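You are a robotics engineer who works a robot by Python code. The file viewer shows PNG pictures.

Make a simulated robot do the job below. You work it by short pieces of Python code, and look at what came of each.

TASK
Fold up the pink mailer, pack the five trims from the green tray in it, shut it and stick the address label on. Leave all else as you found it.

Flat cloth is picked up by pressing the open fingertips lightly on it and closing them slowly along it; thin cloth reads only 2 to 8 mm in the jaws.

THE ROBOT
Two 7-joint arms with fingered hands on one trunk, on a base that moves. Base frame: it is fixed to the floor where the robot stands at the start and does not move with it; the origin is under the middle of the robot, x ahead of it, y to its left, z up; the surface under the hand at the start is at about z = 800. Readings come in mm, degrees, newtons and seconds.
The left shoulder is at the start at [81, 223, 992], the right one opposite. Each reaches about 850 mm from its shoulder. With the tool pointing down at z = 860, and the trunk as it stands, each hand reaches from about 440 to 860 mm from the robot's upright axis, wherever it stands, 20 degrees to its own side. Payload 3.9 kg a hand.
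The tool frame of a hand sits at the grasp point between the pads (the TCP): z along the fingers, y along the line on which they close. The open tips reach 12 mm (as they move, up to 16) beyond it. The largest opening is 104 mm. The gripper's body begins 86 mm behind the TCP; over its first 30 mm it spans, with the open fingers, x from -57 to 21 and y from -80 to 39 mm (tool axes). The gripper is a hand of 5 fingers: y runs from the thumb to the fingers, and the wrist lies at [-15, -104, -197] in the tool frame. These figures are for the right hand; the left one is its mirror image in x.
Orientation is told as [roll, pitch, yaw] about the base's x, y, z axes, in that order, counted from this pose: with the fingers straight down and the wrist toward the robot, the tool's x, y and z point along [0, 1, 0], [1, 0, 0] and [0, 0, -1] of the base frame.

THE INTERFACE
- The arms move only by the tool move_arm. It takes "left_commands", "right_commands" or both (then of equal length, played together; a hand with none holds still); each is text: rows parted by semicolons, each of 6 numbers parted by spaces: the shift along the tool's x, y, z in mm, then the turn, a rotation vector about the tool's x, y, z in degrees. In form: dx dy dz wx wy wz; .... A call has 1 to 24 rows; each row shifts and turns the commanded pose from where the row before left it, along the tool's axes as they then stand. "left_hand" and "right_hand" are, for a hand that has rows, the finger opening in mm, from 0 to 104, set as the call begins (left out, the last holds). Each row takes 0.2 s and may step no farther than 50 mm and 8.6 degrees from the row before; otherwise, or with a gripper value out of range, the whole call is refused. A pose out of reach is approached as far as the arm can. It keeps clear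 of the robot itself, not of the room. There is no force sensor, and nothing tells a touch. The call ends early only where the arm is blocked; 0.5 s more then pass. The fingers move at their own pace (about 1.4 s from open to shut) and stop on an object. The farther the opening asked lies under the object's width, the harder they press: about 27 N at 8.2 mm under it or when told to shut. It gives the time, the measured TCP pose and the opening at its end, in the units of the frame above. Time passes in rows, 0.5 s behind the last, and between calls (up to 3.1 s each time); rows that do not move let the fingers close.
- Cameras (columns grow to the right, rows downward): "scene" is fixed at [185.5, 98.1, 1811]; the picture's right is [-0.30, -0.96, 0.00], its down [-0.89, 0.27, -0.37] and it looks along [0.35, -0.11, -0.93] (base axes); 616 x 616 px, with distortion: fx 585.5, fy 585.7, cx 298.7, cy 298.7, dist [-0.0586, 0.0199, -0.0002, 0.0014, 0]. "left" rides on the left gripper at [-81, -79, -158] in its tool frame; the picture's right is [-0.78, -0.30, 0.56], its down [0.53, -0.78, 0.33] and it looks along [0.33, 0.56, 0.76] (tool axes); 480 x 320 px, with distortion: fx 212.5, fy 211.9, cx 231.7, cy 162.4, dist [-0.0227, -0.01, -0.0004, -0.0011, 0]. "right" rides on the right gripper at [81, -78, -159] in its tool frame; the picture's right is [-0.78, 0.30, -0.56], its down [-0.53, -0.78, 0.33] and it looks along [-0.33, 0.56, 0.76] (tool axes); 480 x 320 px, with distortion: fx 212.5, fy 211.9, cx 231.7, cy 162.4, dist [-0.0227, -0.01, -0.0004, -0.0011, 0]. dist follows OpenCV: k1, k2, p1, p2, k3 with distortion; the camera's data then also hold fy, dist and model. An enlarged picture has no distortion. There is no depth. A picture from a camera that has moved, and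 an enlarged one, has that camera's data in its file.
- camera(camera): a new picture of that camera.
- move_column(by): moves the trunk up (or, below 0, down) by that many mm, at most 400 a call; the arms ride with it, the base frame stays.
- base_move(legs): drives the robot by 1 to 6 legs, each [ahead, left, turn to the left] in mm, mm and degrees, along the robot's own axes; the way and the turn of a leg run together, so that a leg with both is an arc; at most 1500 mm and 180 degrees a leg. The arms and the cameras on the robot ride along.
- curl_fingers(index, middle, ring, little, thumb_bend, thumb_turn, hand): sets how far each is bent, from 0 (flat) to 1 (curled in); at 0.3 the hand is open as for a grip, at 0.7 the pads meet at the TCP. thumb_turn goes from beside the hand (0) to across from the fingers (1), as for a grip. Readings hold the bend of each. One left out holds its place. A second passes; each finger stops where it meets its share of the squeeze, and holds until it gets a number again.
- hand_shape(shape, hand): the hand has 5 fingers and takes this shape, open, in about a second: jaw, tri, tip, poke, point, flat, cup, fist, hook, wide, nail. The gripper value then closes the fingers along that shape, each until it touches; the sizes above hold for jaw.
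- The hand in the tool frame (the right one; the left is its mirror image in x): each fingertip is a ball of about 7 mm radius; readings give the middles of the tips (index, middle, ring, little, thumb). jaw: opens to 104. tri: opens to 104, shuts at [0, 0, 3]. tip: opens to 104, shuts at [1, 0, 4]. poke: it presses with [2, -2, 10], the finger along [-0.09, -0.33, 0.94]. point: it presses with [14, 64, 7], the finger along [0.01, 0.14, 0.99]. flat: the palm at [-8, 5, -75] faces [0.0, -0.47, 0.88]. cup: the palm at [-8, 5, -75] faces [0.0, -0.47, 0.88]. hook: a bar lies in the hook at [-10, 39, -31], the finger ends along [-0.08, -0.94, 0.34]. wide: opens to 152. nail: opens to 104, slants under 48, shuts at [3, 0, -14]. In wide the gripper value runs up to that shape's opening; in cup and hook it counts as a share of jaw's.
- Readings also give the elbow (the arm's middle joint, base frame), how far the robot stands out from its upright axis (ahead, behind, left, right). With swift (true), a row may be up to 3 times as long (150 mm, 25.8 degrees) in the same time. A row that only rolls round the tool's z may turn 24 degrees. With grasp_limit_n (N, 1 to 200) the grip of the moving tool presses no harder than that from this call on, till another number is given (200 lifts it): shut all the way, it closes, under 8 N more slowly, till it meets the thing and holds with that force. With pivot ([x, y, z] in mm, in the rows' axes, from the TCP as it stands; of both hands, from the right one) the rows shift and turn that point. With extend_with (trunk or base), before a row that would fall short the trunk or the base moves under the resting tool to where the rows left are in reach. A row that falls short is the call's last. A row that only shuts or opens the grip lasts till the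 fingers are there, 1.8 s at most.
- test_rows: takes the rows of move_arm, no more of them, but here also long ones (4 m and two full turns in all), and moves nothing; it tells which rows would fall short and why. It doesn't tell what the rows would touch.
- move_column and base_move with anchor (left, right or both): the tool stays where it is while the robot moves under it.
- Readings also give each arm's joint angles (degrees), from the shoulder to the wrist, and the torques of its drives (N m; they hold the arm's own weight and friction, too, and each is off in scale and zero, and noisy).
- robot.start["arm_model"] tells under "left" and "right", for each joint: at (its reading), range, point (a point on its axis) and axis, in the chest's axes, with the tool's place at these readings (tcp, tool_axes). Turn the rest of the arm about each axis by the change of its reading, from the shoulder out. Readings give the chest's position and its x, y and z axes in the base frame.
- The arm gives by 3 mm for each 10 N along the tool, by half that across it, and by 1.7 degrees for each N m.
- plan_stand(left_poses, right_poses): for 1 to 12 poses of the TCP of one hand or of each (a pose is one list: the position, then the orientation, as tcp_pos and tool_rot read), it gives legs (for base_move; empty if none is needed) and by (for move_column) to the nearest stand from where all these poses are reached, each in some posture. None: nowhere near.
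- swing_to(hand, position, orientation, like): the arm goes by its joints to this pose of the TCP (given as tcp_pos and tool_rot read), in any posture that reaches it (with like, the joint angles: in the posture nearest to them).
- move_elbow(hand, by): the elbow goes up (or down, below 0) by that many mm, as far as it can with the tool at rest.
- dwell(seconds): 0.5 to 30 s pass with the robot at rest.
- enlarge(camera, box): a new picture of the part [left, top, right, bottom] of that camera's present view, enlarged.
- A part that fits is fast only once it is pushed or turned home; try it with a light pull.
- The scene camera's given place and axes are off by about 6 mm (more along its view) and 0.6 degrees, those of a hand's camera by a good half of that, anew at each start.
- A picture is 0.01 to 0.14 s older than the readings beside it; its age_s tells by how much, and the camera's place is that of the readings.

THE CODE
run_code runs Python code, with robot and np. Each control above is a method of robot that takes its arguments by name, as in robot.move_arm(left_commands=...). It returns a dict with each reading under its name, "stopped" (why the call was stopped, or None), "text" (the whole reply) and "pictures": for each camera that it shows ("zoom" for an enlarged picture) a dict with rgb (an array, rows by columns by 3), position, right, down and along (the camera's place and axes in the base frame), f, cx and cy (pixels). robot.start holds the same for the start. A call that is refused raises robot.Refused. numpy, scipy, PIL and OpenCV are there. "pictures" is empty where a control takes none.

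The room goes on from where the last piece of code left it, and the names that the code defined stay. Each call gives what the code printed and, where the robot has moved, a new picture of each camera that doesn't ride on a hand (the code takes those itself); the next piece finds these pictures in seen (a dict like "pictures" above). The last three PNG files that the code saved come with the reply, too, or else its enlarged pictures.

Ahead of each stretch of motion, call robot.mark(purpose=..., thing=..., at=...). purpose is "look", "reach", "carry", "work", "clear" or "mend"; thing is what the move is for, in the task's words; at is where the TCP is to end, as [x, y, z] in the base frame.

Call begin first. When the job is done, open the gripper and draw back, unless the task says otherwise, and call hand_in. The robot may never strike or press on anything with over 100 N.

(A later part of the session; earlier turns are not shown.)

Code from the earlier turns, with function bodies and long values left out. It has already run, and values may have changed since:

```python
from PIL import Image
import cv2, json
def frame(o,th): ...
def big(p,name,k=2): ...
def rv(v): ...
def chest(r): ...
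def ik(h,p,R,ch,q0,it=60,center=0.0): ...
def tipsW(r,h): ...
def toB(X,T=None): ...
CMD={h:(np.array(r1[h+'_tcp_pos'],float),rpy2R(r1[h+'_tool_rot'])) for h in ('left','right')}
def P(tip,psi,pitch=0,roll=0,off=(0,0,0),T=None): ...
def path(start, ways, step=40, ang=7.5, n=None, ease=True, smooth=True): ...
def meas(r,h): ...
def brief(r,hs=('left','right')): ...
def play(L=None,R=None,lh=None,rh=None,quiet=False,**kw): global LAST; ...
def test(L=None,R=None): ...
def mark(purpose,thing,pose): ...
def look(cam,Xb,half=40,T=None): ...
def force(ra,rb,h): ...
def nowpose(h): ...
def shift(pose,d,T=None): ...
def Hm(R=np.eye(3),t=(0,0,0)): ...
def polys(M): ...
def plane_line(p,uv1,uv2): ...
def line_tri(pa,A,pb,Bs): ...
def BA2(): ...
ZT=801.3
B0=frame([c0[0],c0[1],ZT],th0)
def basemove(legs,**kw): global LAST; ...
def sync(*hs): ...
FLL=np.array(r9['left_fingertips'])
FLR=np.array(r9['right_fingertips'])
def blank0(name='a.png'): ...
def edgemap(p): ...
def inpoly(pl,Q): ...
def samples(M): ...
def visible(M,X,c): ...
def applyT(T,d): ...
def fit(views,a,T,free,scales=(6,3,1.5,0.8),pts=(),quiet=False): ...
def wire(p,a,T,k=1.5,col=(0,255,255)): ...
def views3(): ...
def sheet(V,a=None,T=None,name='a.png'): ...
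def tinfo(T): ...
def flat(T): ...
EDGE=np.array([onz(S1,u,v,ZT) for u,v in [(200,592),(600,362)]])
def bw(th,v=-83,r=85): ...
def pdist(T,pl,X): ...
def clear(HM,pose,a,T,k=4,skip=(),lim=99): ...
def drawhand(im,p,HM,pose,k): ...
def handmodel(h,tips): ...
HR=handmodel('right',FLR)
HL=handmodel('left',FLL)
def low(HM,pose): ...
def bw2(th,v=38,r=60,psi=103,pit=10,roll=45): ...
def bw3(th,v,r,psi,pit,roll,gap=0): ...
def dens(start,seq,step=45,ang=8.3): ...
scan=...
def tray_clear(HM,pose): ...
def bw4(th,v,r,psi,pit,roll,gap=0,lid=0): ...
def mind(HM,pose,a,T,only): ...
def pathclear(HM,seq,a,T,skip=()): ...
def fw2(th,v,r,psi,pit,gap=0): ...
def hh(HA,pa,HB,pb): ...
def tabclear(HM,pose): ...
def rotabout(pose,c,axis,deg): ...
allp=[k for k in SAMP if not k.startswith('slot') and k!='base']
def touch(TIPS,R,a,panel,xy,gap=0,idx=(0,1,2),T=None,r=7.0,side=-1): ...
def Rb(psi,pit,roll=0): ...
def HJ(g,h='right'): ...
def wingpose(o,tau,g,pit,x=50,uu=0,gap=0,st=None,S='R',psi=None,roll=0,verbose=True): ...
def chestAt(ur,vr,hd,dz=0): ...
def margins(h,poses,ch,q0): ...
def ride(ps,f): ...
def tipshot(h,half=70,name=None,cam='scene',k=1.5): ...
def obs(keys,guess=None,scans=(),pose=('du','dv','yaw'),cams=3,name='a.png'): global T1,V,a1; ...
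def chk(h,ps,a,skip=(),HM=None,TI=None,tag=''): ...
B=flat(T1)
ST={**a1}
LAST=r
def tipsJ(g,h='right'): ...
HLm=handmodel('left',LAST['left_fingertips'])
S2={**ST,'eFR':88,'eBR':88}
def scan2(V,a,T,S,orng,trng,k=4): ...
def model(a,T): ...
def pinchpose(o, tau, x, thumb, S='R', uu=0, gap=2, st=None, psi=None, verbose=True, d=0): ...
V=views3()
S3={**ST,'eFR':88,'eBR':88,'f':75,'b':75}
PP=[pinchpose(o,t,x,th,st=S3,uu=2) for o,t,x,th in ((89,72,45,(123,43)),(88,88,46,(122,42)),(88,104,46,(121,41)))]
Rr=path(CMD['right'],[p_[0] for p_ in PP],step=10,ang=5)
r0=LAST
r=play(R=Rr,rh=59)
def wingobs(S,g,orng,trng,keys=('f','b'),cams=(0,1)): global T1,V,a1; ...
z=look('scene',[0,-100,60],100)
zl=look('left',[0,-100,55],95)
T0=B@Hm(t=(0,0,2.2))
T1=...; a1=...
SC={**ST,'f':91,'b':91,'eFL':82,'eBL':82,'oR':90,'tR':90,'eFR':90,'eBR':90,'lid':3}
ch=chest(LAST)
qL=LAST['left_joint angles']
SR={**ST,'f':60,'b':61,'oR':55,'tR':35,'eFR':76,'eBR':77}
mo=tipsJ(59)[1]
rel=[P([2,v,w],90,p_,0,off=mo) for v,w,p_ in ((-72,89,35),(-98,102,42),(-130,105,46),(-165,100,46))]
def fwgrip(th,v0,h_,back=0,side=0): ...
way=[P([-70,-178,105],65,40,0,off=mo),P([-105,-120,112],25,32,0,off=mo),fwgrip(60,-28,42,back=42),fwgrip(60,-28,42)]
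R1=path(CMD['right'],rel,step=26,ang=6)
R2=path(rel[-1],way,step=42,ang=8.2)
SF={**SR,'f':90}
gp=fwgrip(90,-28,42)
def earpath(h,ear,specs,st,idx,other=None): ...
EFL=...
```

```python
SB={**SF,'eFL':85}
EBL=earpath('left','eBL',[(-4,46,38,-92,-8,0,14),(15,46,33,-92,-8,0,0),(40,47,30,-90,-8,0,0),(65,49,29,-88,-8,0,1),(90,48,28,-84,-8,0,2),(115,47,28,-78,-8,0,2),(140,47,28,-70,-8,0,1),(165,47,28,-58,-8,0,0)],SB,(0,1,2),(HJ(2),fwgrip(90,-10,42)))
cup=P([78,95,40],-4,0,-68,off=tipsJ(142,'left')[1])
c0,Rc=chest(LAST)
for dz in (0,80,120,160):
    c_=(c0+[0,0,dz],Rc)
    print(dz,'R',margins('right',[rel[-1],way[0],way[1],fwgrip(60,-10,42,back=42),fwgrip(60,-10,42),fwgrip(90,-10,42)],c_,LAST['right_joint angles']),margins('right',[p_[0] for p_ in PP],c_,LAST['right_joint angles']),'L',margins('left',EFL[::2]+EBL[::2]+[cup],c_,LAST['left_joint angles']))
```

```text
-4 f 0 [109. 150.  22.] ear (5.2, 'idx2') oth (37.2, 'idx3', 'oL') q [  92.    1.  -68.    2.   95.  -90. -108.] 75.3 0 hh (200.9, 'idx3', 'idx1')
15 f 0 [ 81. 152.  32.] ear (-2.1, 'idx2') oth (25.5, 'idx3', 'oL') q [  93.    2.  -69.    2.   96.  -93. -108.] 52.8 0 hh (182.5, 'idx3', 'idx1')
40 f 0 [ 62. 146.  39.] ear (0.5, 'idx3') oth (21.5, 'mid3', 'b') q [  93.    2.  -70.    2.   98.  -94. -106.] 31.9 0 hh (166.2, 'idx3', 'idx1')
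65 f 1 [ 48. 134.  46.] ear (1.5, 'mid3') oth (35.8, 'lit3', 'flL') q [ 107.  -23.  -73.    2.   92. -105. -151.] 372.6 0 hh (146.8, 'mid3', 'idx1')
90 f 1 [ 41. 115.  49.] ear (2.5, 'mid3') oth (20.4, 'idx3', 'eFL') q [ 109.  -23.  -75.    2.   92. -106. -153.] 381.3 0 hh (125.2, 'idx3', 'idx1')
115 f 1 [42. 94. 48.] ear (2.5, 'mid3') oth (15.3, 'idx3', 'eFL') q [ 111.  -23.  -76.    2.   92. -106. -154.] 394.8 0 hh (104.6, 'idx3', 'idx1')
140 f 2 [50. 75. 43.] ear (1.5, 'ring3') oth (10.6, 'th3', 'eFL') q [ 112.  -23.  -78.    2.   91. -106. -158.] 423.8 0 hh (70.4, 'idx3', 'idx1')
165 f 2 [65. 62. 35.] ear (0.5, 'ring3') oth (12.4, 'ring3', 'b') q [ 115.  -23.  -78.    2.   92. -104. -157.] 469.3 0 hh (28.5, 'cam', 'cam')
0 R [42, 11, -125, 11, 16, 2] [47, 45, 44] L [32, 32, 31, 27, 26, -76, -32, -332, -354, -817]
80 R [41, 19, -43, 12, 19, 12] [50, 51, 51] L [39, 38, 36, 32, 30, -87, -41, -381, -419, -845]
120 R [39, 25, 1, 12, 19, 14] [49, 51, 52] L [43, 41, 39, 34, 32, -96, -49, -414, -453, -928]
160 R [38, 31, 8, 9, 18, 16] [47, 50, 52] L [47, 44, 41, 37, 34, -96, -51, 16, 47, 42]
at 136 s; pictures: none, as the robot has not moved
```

```python
def mv(ps,Bn): D=Bn@np.linalg.inv(B);return D[:3,:3]@ps[0]+D[:3,3],D[:3,:3]@ps[1]
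def margins(h,poses,ch,q0):
    q=q0;out=[]
    for ps in poses:
        q1,e,m,_=ik(h,*ps,ch,q,center=0.3)
        if e>=1: q1,e,m,_=ik(h,*ps,ch,q0,center=0.3)
        if e<1: q=q1
        out.append(round(m) if e<1 else -round(e))
    return out
b=LAST['robot x, y, heading']
def boxat(d,l,yaw): return frame(np.r_[np.array(b[:2])+rv([0,0,b[2]])[:2,:2]@[d,l],ZT],b[2]+yaw)
print('now',rv([0,0,-b[2]])[:2,:2]@(B[:2,3]-b[:2]),np.degrees(np.arctan2(B[1,0],B[0,0]))-b[2],'edge B0',toB(EDGE,B0))
EBLs=[touch(FLL,Rb(psi,-10),{**SB,'eBL':ph},'eBL',(47,-32),g)[0] for ph,psi,g in ((-4,-82,14),(40,-82,0),(90,-80,0),(165,-60,0))]
RW=[wingpose(o,t,104,p_,st=S2,gap=2,x=50,verbose=False) for o,t,p_ in ((55,35,50),(80,45,48))]+[p_[0] for p_ in PP[1:2]]+[pinchpose(90,178,48,(118,22),st=S3,uu=2,verbose=False)[0]]
for d,l,yaw,dz in ((535,-30,-6,100),(535,-30,0,100),(535,0,0,100),(535,0,6,100),(535,-30,6,100),(555,0,0,100),(515,0,0,140),(535,0,0,40),(535,20,0,100)):
    Bn=boxat(d,l,yaw);c_=(c0+[0,0,dz],Rc);m=lambda L_:[mv(p_,Bn) for p_ in L_]
    print(d,l,yaw,dz,toB(Bn[:3,3],B0).round(),'R',margins('right',m([fwgrip(90,-10,42)]),c_,LAST['right_joint angles']),margins('right',m(RW),c_,LAST['right_joint angles']),'L',margins('left',m(EFL[::4]),c_,LAST['left_joint angles']),margins('left',m(EBLs),c_,LAST['left_joint angles']),margins('left',m([cup]),c_,LAST['left_joint angles']))
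```

```text
now [536.2 -46.1] -16.7222073647246 edge B0 [[-166.2  293.7    0. ]
 [-142.  -495.1    0. ]]
535 -30 -6 100 [-104.  -25.    0.] R [15] [24, 31, 39, 39] L [37, 42, 30] [-18, 37, 40, 51] [56]
535 -30 0 100 [-104.  -25.    0.] R [18] [15, 24, 33, 38] L [30, 45, 30] [27, 41, 43, 52] [56]
535 0 0 100 [-94.   3.   0.] R [17] [19, 27, 36, 39] L [31, 45, 30] [23, 39, 42, 52] [57]
535 0 6 100 [-94.   3.   0.] R [20] [7, 19, 29, 36] L [24, 45, 30] [43, 43, 46, 49] [50]
535 -30 6 100 [-104.  -25.    0.] R [21] [-6, 16, 27, 35] L [23, 44, 31] [44, 44, 47, 50] [50]
555 0 0 100 [-75.  -4.   0.] R [19] [17, 26, 34, 38] L [35, 44, 30] [-16, 39, 42, 52] [56]
515 0 0 140 [-112.   10.    0.] R [23] [19, 27, 36, 41] L [31, 50, 33] [30, 44, 47, 53] [54]
535 0 0 40 [-94.   3.   0.] R [8] [22, 29, 36, 35] L [27, 39, 26] [34, 35, 38, 48] [49]
535 20 0 100 [-87.  21.   0.] R [17] [22, 29, 37, 39] L [32, 44, 30] [18, 39, 42, 52] [54]
at 136 s; pictures: none, as the robot has not moved
```

```python
mark('mend','right side wing of the pink mailer',rel[-1])
r=play(R=R1)
V=views3();T0=B@Hm(t=(0,0,2.2))
out=[]
for t in range(20,60,6):
    sc=scan(V[:2],{**SR,'tR':t},T0,'oR',range(45,75,3),1)[0];out.append((sc[0],sc[1],t))
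out.sort(reverse=True);print(out[:3])
a1,T1=fit(V[:2],{**SR,'oR':out[0][1],'tR':out[0][2]},T0,['du','dv','yaw','oR','tR','f','b','eFR','eBR']);sheet(V,a1,T1)
HRm=handmodel('right',LAST['right_fingertips']);pr=meas(LAST,'right');pl=meas(LAST,'left')
print([mind(HRm,shift(pr,[0,0,z]),a1,B,allp) for z in (0,25,50,75,100)]);print([mind(HLm,shift(pl,[0,0,z]),a1,B,allp) for z in (0,25,50,75,100)])
```

```text
t 137.5 stopped None
  right tcpB [  -8.  -193.7   75.5] err [ 1.  -0.4 -1. ] [-0.   0.2 -0.1] gap 59.0 idx [ -13.3 -166.1   98.6] mid [   3.8 -166.6   98.2] thb [  -7.7 -217.2   47.2] 
    q [23.4, 44.4, -2.9, 94.9, 121.7, -71.0, -68.5] tq [11.58, 7.92, 4.91, 4.43, 1.12, 0.4, 0.0]
[(253, 57, 26), (230, 57, 20), (228, 57, 32)]
{'du': -0.0, 'dv': -0.7, 'yaw': 0.0, 'oR': 58.0, 'tR': 25.6, 'f': 57.2, 'b': 55.9, 'eFR': 76.6, 'eBR': 79.2} inl 0.46
[(1.4, 'mid2', 'iR'), (3.2, 'mid3', 'iR'), (14.8, 'mid3', 'iR'), (36.5, 'idx3', 'iR'), (57.8, 'th3', 'iR')]
[(33.5, 'lit3', 'b'), (47.5, 'lit3', 'b'), (61.5, 'lit3', 'b'), (75.5, 'lit3', 'b'), (88.7, 'lit3', 'lid')]
at 138 s; pictures: scene, a.png
```

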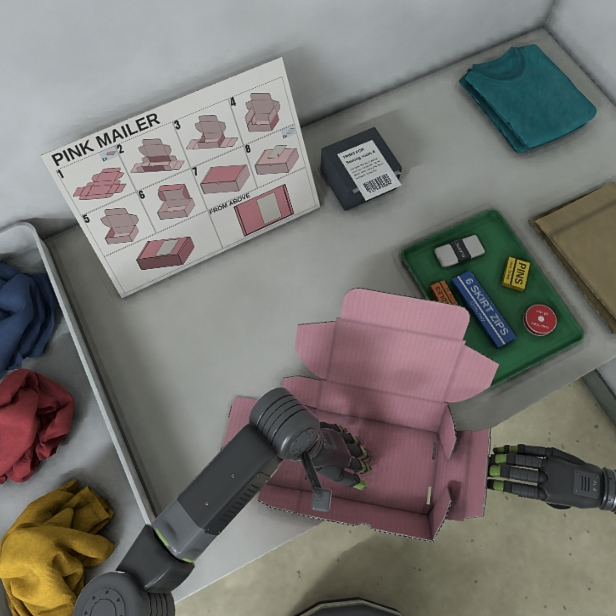

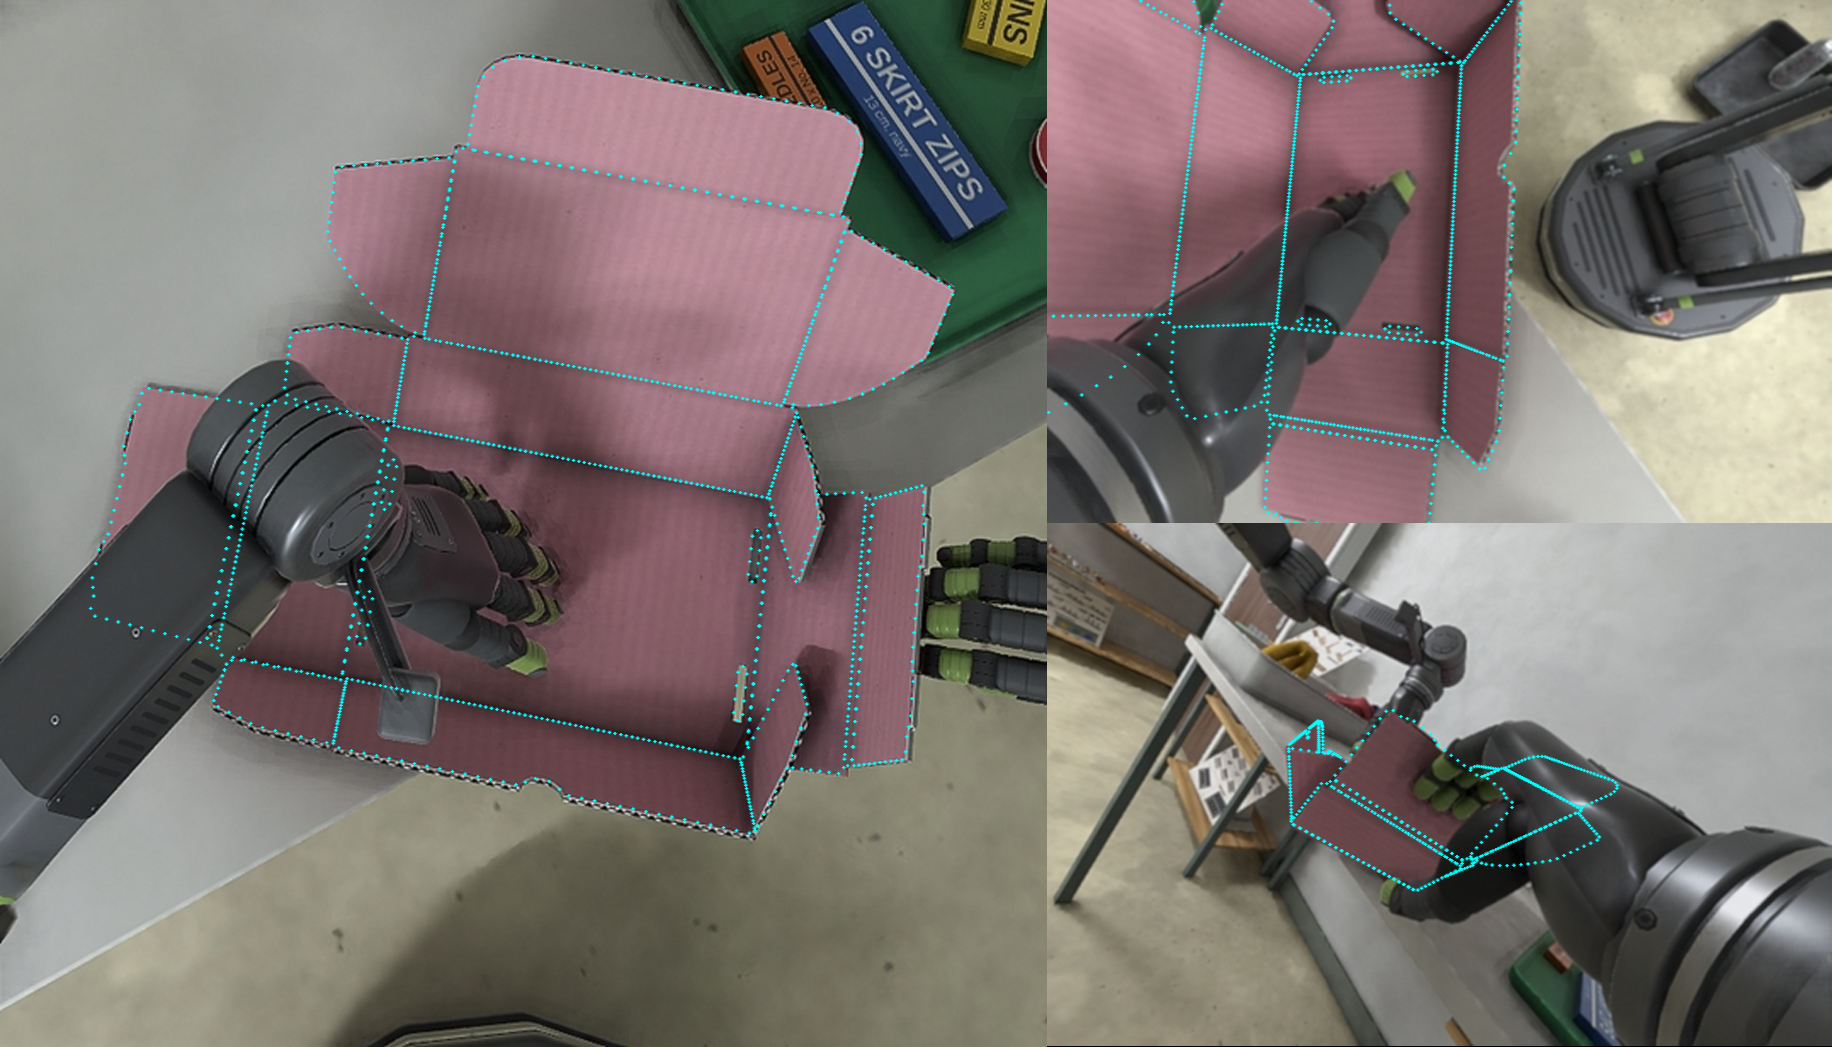

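```python
mark('reach','front wall of the pink mailer',fwgrip(57,-10,42))
r=robot.move_column(by=100);LAST=r;sync('left','right');brief(r);print(r['chest position'],r['trunk travel left (down, up)'])
ST={**a1};obs(['f','b','lid','oR','tR','eFR','eBR'],cams=1)
B=flat(T1);ST={**a1}
Bn=boxat(530,0,0)
way=[P([-45,-150,165],62,30,0,off=mo),P([-75,-70,125],22,28,0,off=mo),fwgrip(ST['f'],-10,42,back=42),fwgrip(ST['f'],-10,42)]
R2=path(CMD['right'],way,step=42,ang=8.2)
Lh=shift(mv(EFL[0],Bn),[-25,10,90])
L2=path(CMD['left'],[P([-50,90,135],-62,-22,-8,off=FLL[1]),Lh],n=len(R2)-3,step=42,ang=8);L2+=[L2[-1]]*3
print(len(R2),[c[0] for c in pathclear(HJ(59),R2,ST,B)],[c[0] for c in pathclear(HL,L2,ST,B)],[hh(HL,a_,HJ(59),b_)[0] for a_,b_ in zip(L2,R2)]);test(L=L2,R=R2)
```

```text
t 139.3 stopped None
  left tcpB [-59.3  96.4 131.8] err [0. 0. 0.] [0. 0. 0.] gap 0.0 idx [-18.7   9.8 109.4] mid [ 2.1 14.9 96.6] thb [-47.3  15.7 155.8] 
    q [69.6, 8.7, -52.2, 59.8, 69.7, -104.5, -27.5] tq [19.74, -0.2, 5.0, 2.53, 0.63, -0.06, -0.13]
  right tcpB [  -7.7 -193.2  174.9] err [0. 0. 0.] [0. 0. 0.] gap 59.0 idx [ -12.8 -165.7  198.2] mid [   4.3 -166.2  197.7] thb [  -7.5 -216.6  146.5] 
    q [23.4, 32.1, 4.9, 88.0, 109.0, -82.6, -65.8] tq [13.17, 6.68, 3.87, 5.74, 1.22, 0.64, 0.08]
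[-269.5, 104.2, 1190.7] [-305.0, 87.0]
{'du': -2.2, 'dv': 2.7, 'yaw': -0.3, 'f': 55.8, 'b': 59.1, 'lid': -1.2, 'oR': 57.5, 'tR': 24.5, 'eFR': 77.9, 'eBR': 77.5} inl 0.55
14 [55.0, 46.2, 37.2, 29.4, 24.8, 24.0, 27.3, 31.3, 39.8, 36.4, 31.0, 30.1, 29.1, 29.1] [92.3, 87.1, 84.6, 83.0, 78.3, 68.6, 66.0, 71.1, 78.7, 91.5, 97.9, 97.9, 97.9, 97.9] [182.6, 195.7, 205.7, 217.4, 219.2, 212.4, 207.8, 205.6, 205.6, 178.6, 135.0, 89.5, 67.2, 65.2]
every row is in reach
left fingertips at the last pose, as now bent (base frame): [[148.0, 193.0, 928.0], [170.0, 183.0, 922.0], [192.0, 192.0, 929.0], [214.0, 210.0, 946.0], [117.0, 225.0, 960.0]]
right fingertips at the last pose, as now bent (base frame): [[206.0, -20.0, 854.0], [198.0, -35.0, 854.0], [190.0, -49.0, 859.0], [177.0, -60.0, 869.0], [150.0, 3.0, 814.0]]
at 139 s; pictures: scene, a.png
```

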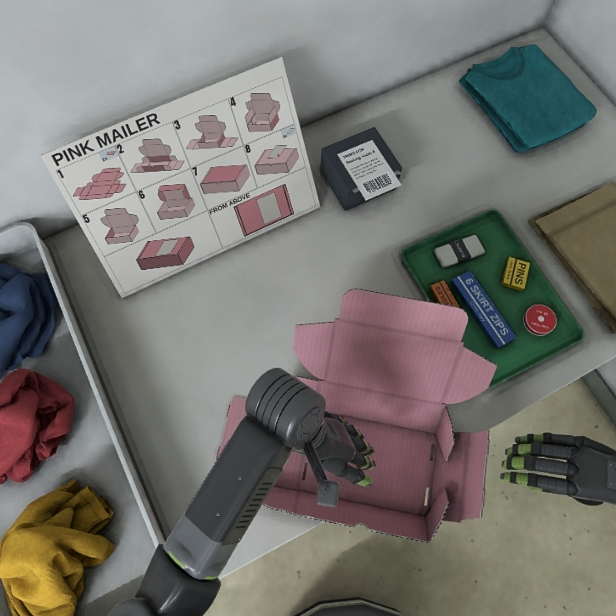

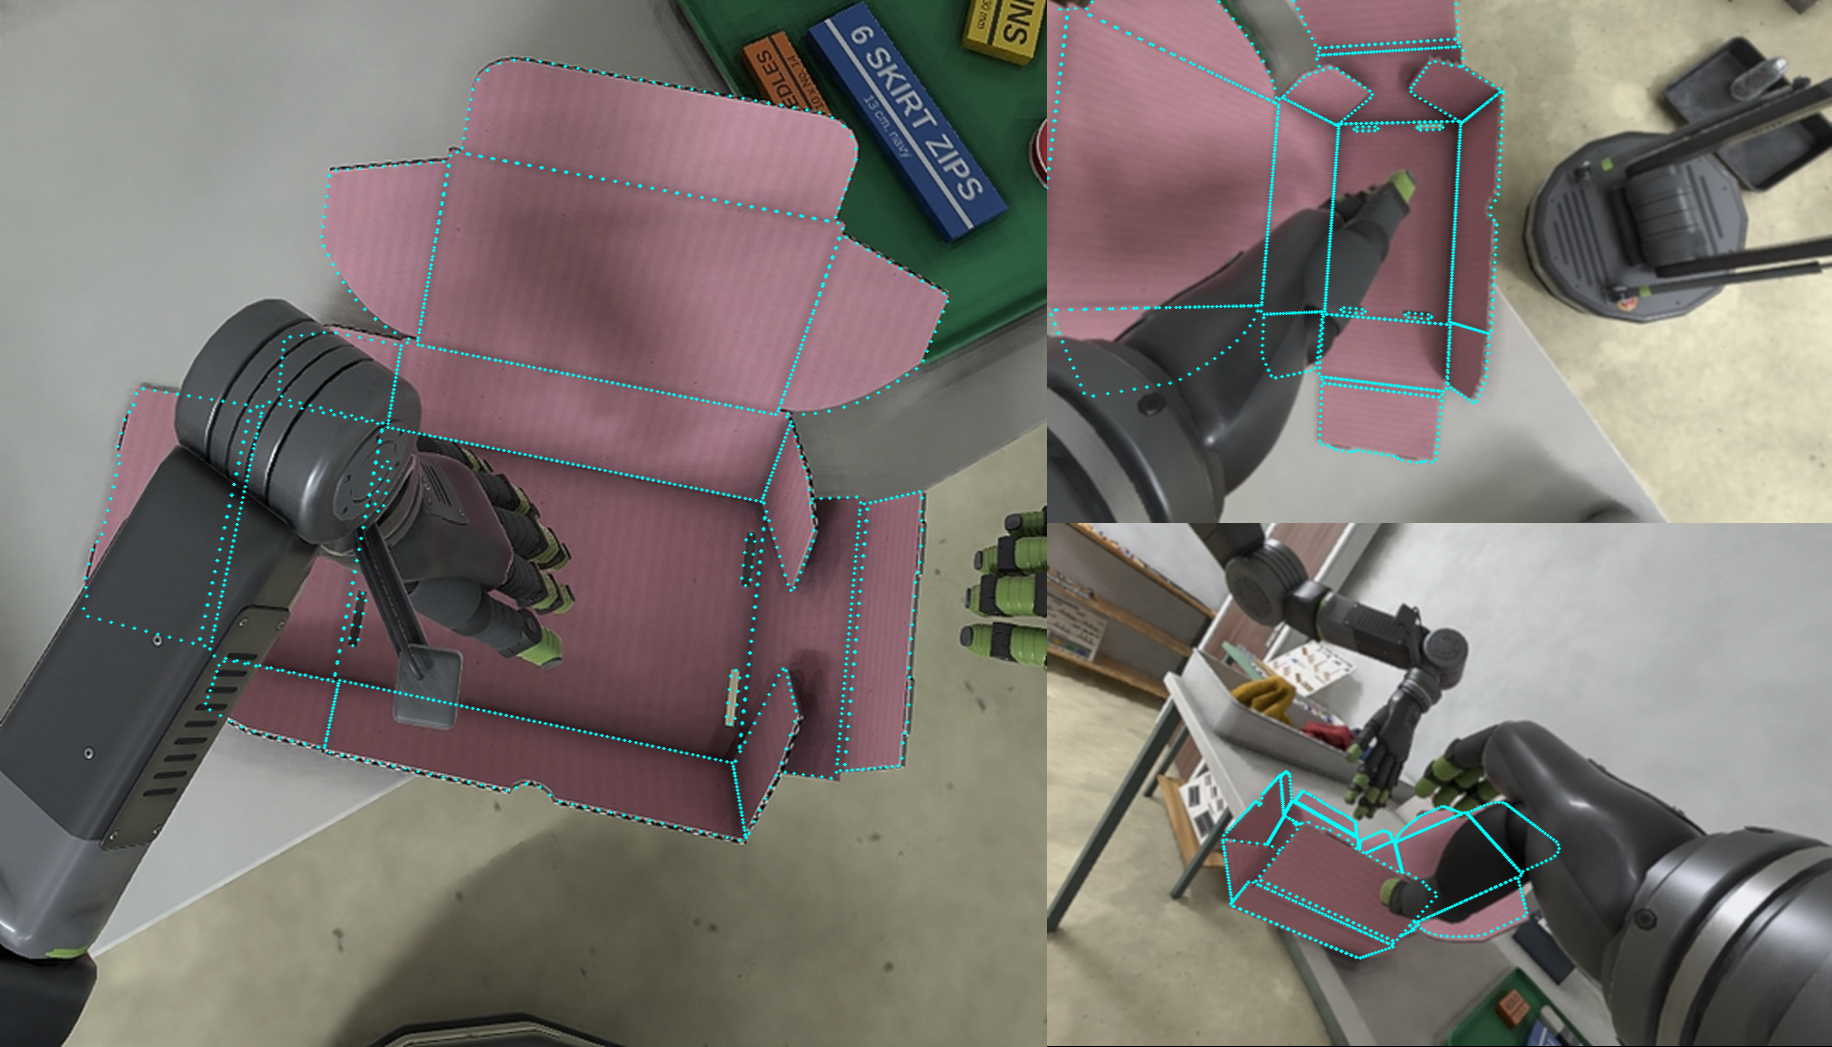

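```python
c_=chest(LAST)
for d,l,yaw in ((530,0,0),(515,0,0),(515,-5,3),(505,0,0)):
    Bn=boxat(d,l,yaw);Bo=flat(B);m=lambda L_:[mv(p_,Bn) for p_ in L_]
    print(d,l,yaw,toB(Bn[:3,3],B0).round(),'R',margins('right',m([fwgrip(90,-10,42)]),c_,LAST['right_joint angles']),margins('right',m(RW),c_,LAST['right_joint angles']),'L',margins('left',m(EFL[::4]),c_,LAST['left_joint angles']),margins('left',m(EBLs),c_,LAST['left_joint angles']),margins('left',m([cup]),c_,LAST['left_joint angles']))
r=play(L=L2,R=R2,rh=44)
z=look('right',[-92,-10,36],60);big(z,'a.png',2)
```

```text
530 0 0 [-98.   4.   0.] R [18] [13, 23, 32, 37] L [36, 34, 24] [-16, 32, 34, 43] [43]
515 0 0 [-112.   10.    0.] R [18] [15, 24, 33, 37] L [33, 34, 24] [10, 32, 34, 43] [44]
515 -5 3 [-114.    5.    0.] R [21] [9, 20, 30, 36] L [29, 35, 24] [31, 34, 36, 44] [43]
505 0 0 [-122.   13.    0.] R [18] [16, 25, 34, 37] L [31, 34, 24] [25, 33, 35, 44] [44]
t 143.9 stopped None
  left tcpB [-250.7  245.7  126. ] err [0.2 0.1 1.9] [-0.3  0.1  0.2] gap 0.0 idx [-212.3  155.2  128.1] mid [-188.1  157.8  122.9] thb [-254.4  168.1  160.7] 
    q [41.0, 63.0, -37.3, 117.0, 88.1, -83.0, -34.7] tq [9.95, 7.01, 6.2, 0.37, 0.4, 0.47, -0.07]
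  right tcpB [-93.1  -9.4  37.1] err [-0.5  0.6  1.3] [-0.3 -0.1  0.3] gap 42.3 idx [-67.1  -3.   49.8] mid [-66.6 -20.5  50.3] thb [-114.7   -9.5   18.6] 
    q [6.4, 0.3, -49.4, 105.9, -60.3, -75.8, 64.1] tq [7.28, -4.48, 0.53, 6.86, -1.1, 0.6, -0.01]
at 144 s; pictures: scene, a.png
```

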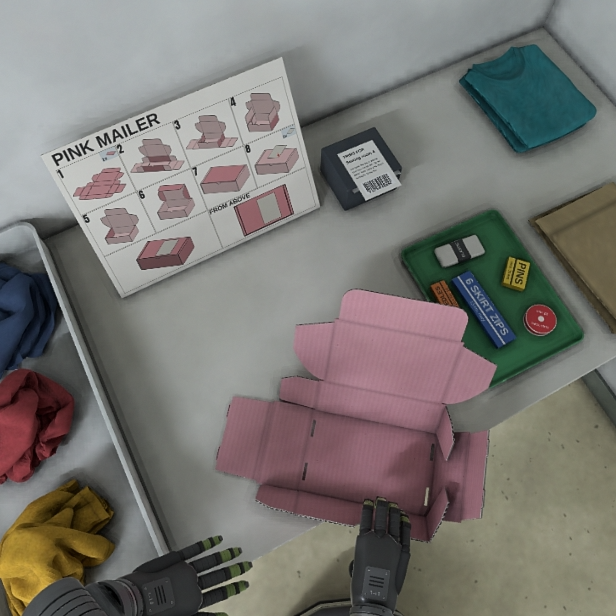

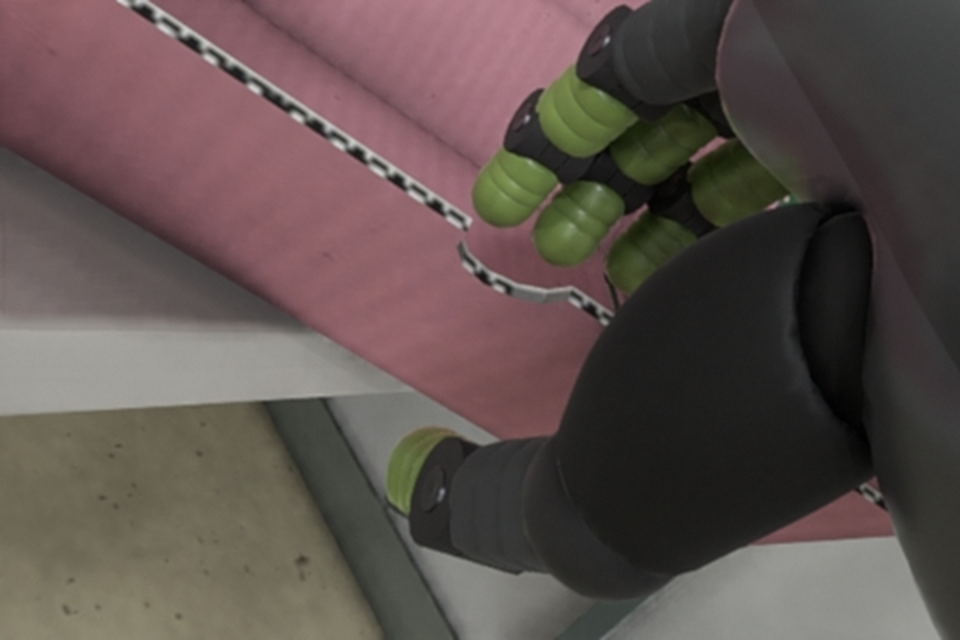

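```python
r=play(R=[CMD['right']],rh=0);print(r['right_fingertips'])
Bn=boxat(515,-5,3)
def Blerp(Ba,Bb,f):
    ya,yb=[np.degrees(np.arctan2(T[1,0],T[0,0])) for T in (Ba,Bb)];return frame(Ba[:3,3]*(1-f)+Bb[:3,3]*f,ya+(yb-ya)*f)
f0=ST['f'];seq=[]
for s_,fb in ((0.1,0),(0.28,0.03),(0.48,0.12),(0.68,0.28),(0.84,0.48),(0.95,0.68),(1,0.86),(1,0.96),(1,1)):
    seq.append(mv(fwgrip(f0+(89-f0)*s_,-10,42),Blerp(B,Bn,fb)))
seq=dens(CMD['right'],seq);print(len(seq));test(R=seq)
mark('carry','pink mailer',seq[-1])
r=play(R=seq);print(r['right_fingertips'])
B=Bn
obs(['f','b','lid','oR','tR','eFR','eBR'],{'f':89,'eFR':88},cams=1)
```

```text
t 146.1 stopped None
  right tcpB [-93.2  -9.2  37. ] err [-0.7  0.8  1.2] [-0.4 -0.2  0.4] gap 0.0 idx [-87.4  -6.5  37.5] mid [-87.6 -20.3  37. ] thb [-97.8  -8.9  31.3] 
    q [6.4, 0.2, -49.4, 105.9, -60.3, -75.8, 64.0] tq [7.67, -4.31, 0.64, 6.77, -1.03, 0.47, 0.05]
[[2.6, 5.1, 2.9], [-11.2, 4.6, 3.2], [-28.3, 4.3, 0.5], [-42.9, 3.1, -12.4], [0.3, -7.0, 2.1]]
9
every row is in reach
right fingertips at the last pose, as now bent (base frame): [[184.0, -3.0, 841.0], [182.0, -16.0, 841.0], [179.0, -32.0, 844.0], [176.0, -47.0, 857.0], [172.0, -3.0, 842.0]]
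t 148.5 stopped None
  right tcpB [-93.3  -4.1  43.3] err [-1.1 -1.3  0.3] [-0.4 -0.4 -0.2] gap 0.0 idx [-88.9   4.3  38.7] mid [-86.5 -13.1  40.6] thb [-99.7  -4.8  41.8] 
    q [27.5, 8.1, -45.2, 110.1, -2.2, -94.5, 43.1] tq [10.43, -2.26, 1.77, 5.1, 0.29, 0.31, -0.09]
[[6.4, 6.8, 4.7], [-10.8, 3.2, 2.8], [-26.9, -1.0, -1.2], [-42.2, 0.2, -12.3], [1.5, -6.3, 1.3]]
{'du': 4.7, 'dv': -20.8, 'yaw': -16.8, 'f': 91.5, 'b': 100.8, 'lid': -72.3, 'oR': 81.6, 'tR': 22.5, 'eFR': 74.6, 'eBR': 91.3} inl 0.49
at 148 s; pictures: scene, a.png
```

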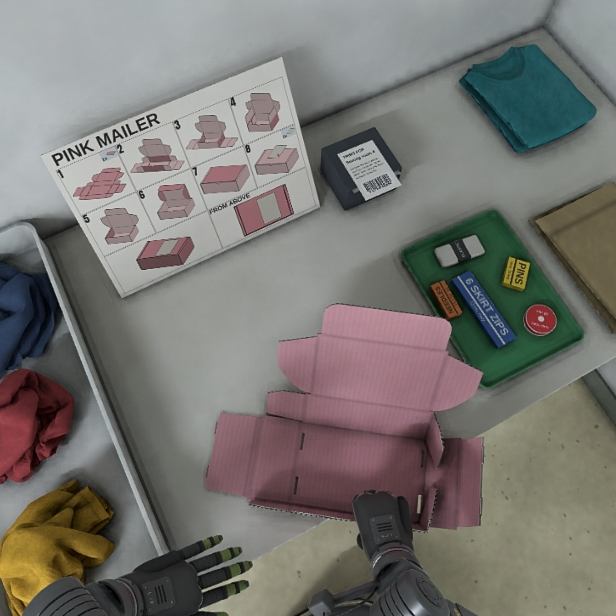

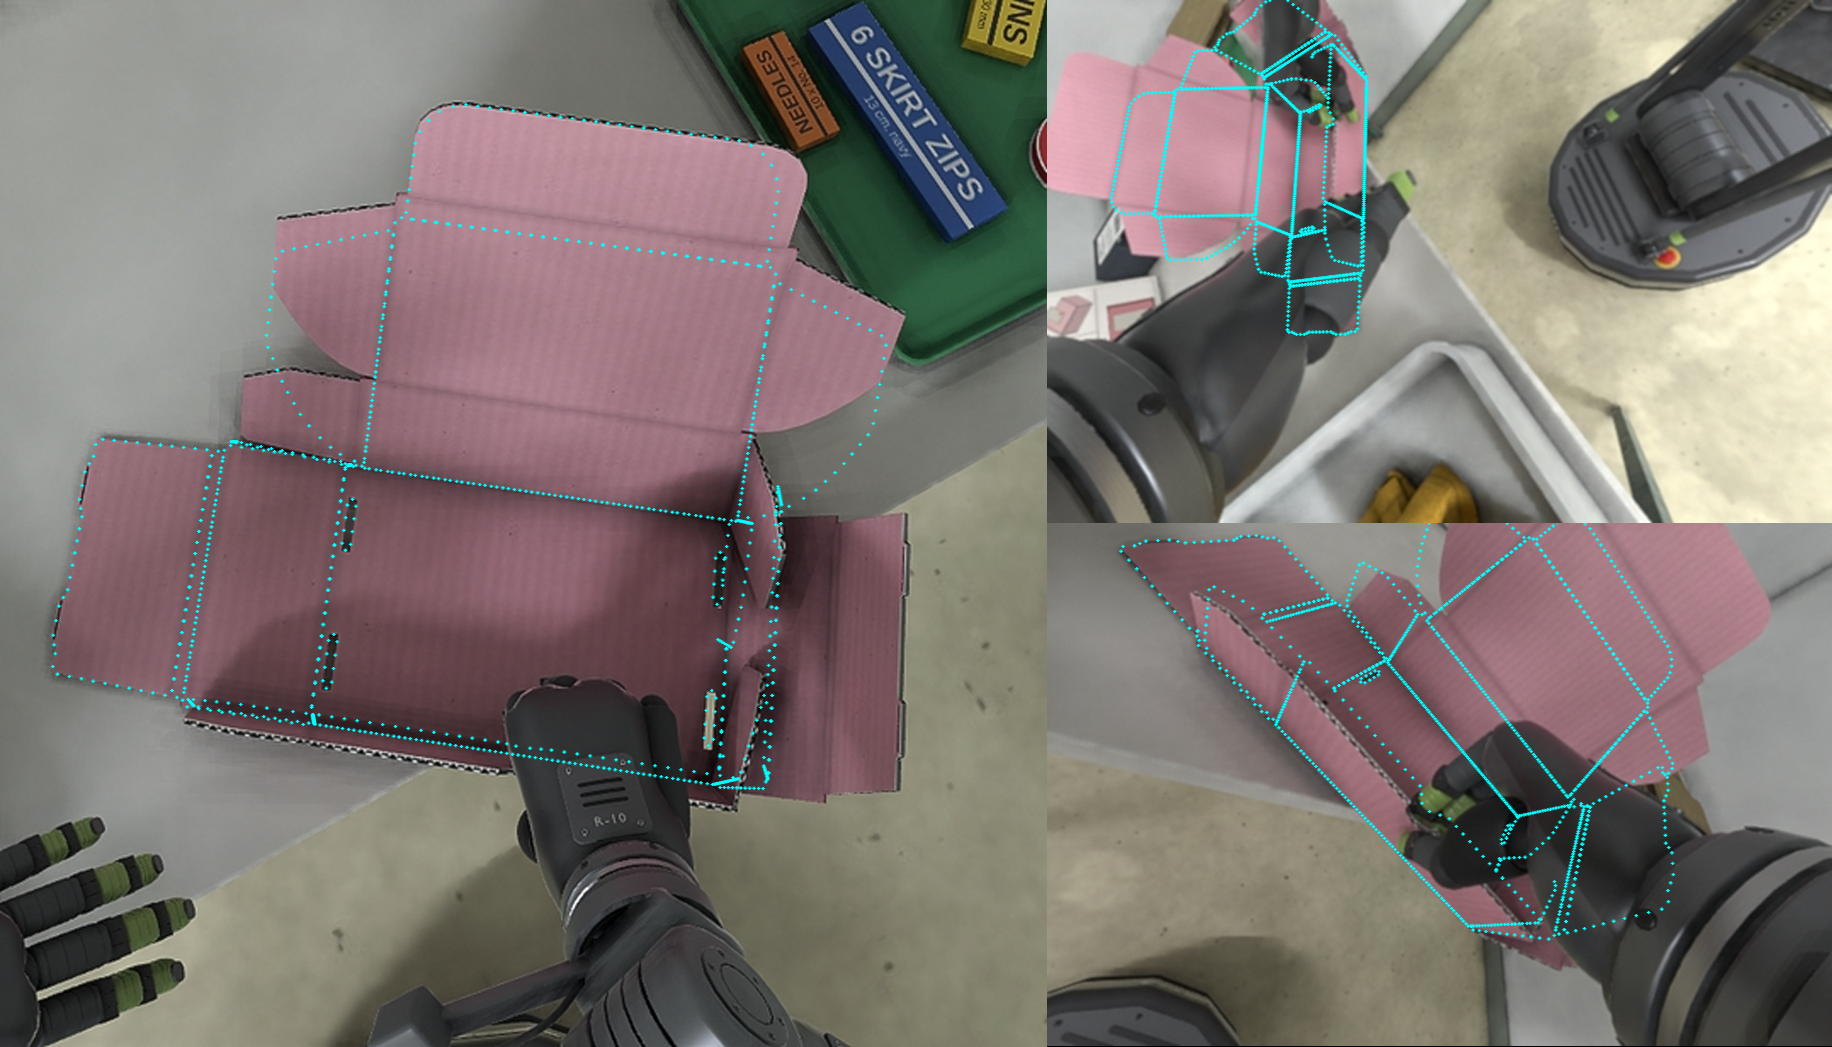

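```python
Tg=flat(T1)@Hm(t=(0,0,2.2));ag={**ST,'f':77,'b':59,'lid':0}
for k,rng in (('f',range(60,95,2)),('b',range(45,75,2)),('oR',range(45,75,2))):
    sc=scan(V,ag,Tg,k,rng);print(k,sc);ag[k]=sc[0][1]
a1,T1=fit(V,ag,Tg,['du','dv','dw','rx','ry','yaw','f','b','lid','oR','tR','eFR','eBR'])
B=flat(T1);tinfo(T1);sheet(V,a1,T1);print(toB(EDGE),toB(tipsW(LAST,'right')))
print(rv([0,0,-b[2]])[:2,:2]@(B[:2,3]-b[:2]),np.degrees(np.arctan2(B[1,0],B[0,0]))-b[2])
```

```text
f [(231, 80), (224, 82), (215, 78)]
b [(231, 59), (213, 61), (148, 57)]
oR [(307, 53), (259, 47), (258, 55)]
{'du': -0.8, 'dv': 0.1, 'dw': 0.7, 'rx': -0.0, 'ry': -0.5, 'yaw': -0.3, 'f': 82.5, 'b': 56.8, 'lid': 3.7, 'oR': 53.2, 'tR': 25.9, 'eFR': 82.1, 'eBR': 104.3} inl 0.39
pose in B [-0.   0.   2.9] [-0.  -0.5  0. ]
[[-216.8  226.1    0. ]
 [ 252.1 -408.6    0. ]] [[-69.9  -4.8  38.7]
 [-68.4 -22.3  40.6]
 [-67.9 -38.9  44.6]
 [-62.6 -53.2  55.8]
 [-81.1 -13.3  41.8]]
[520.  -25.2] -14.038395995492657
at 148 s; pictures: a.png
```

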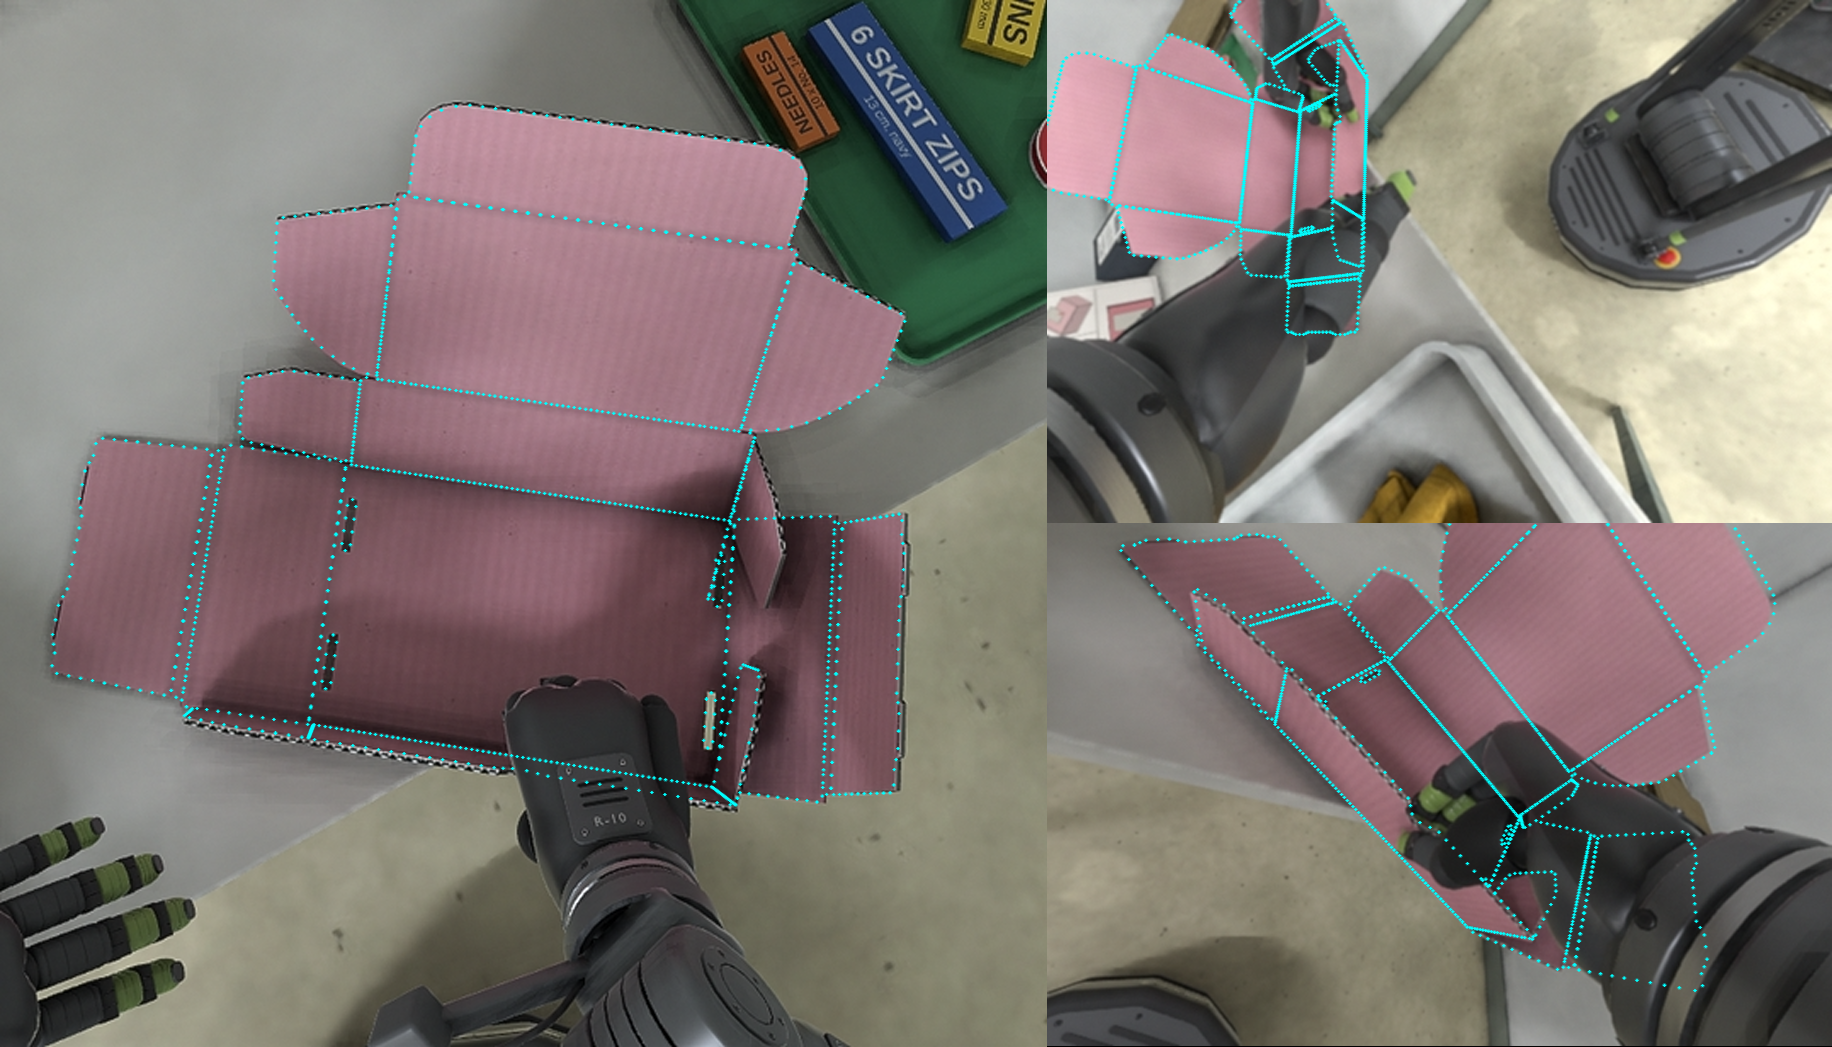

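```python
ST={**a1,'eBR':78}
Bn=boxat(522,-2,3);g0=CMD['right']
seq=[shift(mv(g0,Blerp(B,Bn,f)),[0,0,z]) for f,z in ((0.15,1),(0.4,2),(0.7,2),(0.92,1.5),(1,1))]
test(R=seq);mark('carry','pink mailer',seq[-1])
r=play(R=seq);print(r['right_fingertips'])
V=views3();best=[]
piv=meas(LAST,'right')[0]
for dy in range(-21,7,3):
    Rm=rv([0,0,dy]);Tt=Bn.copy();Tt[:3,:3]=Rm@Bn[:3,:3];Tt[:3,3]=piv+Rm@(Bn[:3,3]-piv);Tt=Tt@Hm(t=(0,0,2.2))
    best.append((scan(V[:1],ST,Tt,'lid',[3])[0][0],dy,Tt))
best.sort(key=lambda x:-x[0]);print([x[:2] for x in best[:3]])
a1,T1=fit(V[:1],ST,best[0][2],['du','dv','yaw']);a1,T1=fit(V,a1,T1,['du','dv','yaw','f','b','oR']);B=flat(T1);sheet(V,a1,T1)
print(toB(EDGE),toB(tipsW(LAST,'right')));print(rv([0,0,-b[2]])[:2,:2]@(B[:2,3]-b[:2]),np.degrees(np.arctan2(B[1,0],B[0,0]))-b[2])
```

```text
every row is in reach
right fingertips at the last pose, as now bent (base frame): [[188.0, 4.0, 841.0], [187.0, -14.0, 843.0], [186.0, -30.0, 848.0], [190.0, -45.0, 859.0], [176.0, -2.0, 843.0]]
t 150.0 stopped None
  right tcpB [-71.9 -11.2  44.2] err [-1.3 -1.6  0.2] [-0.2 -0.2  0.2] gap 0.0 idx [-69.8  -2.1  39.6] mid [-63.2 -18.3  41.5] thb [-79.5 -14.2  42.3] 
    q [31.4, 15.5, -46.5, 110.4, 13.8, -85.4, 32.5] tq [13.07, -1.46, 3.83, 5.18, -0.2, 0.57, -0.09]
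[[6.4, 6.8, 4.7], [-10.8, 3.2, 2.8], [-26.9, -1.0, -1.2], [-42.2, 0.2, -12.3], [1.8, -8.0, 1.7]]
[(120, 3), (22, 0), (-54, 6)]
{'du': -0.9, 'dv': -1.8, 'yaw': -0.8} inl 0.52
{'du': -0.1, 'dv': 0.6, 'yaw': 0.0, 'f': 83.4, 'b': 57.6, 'oR': 52.4} inl 0.36
[[-132.4  259.4    0. ]
 [ 100.4 -494.6    0. ]] [[-69.1  -4.5  39.6]
 [-68.2 -22.1  41.5]
 [-68.2 -38.7  45.5]
 [-63.3 -53.2  56.6]
 [-82.3 -12.8  42.3]]
[520.2   0.6] 5.256433886502916
at 150 s; pictures: scene, a.png
```

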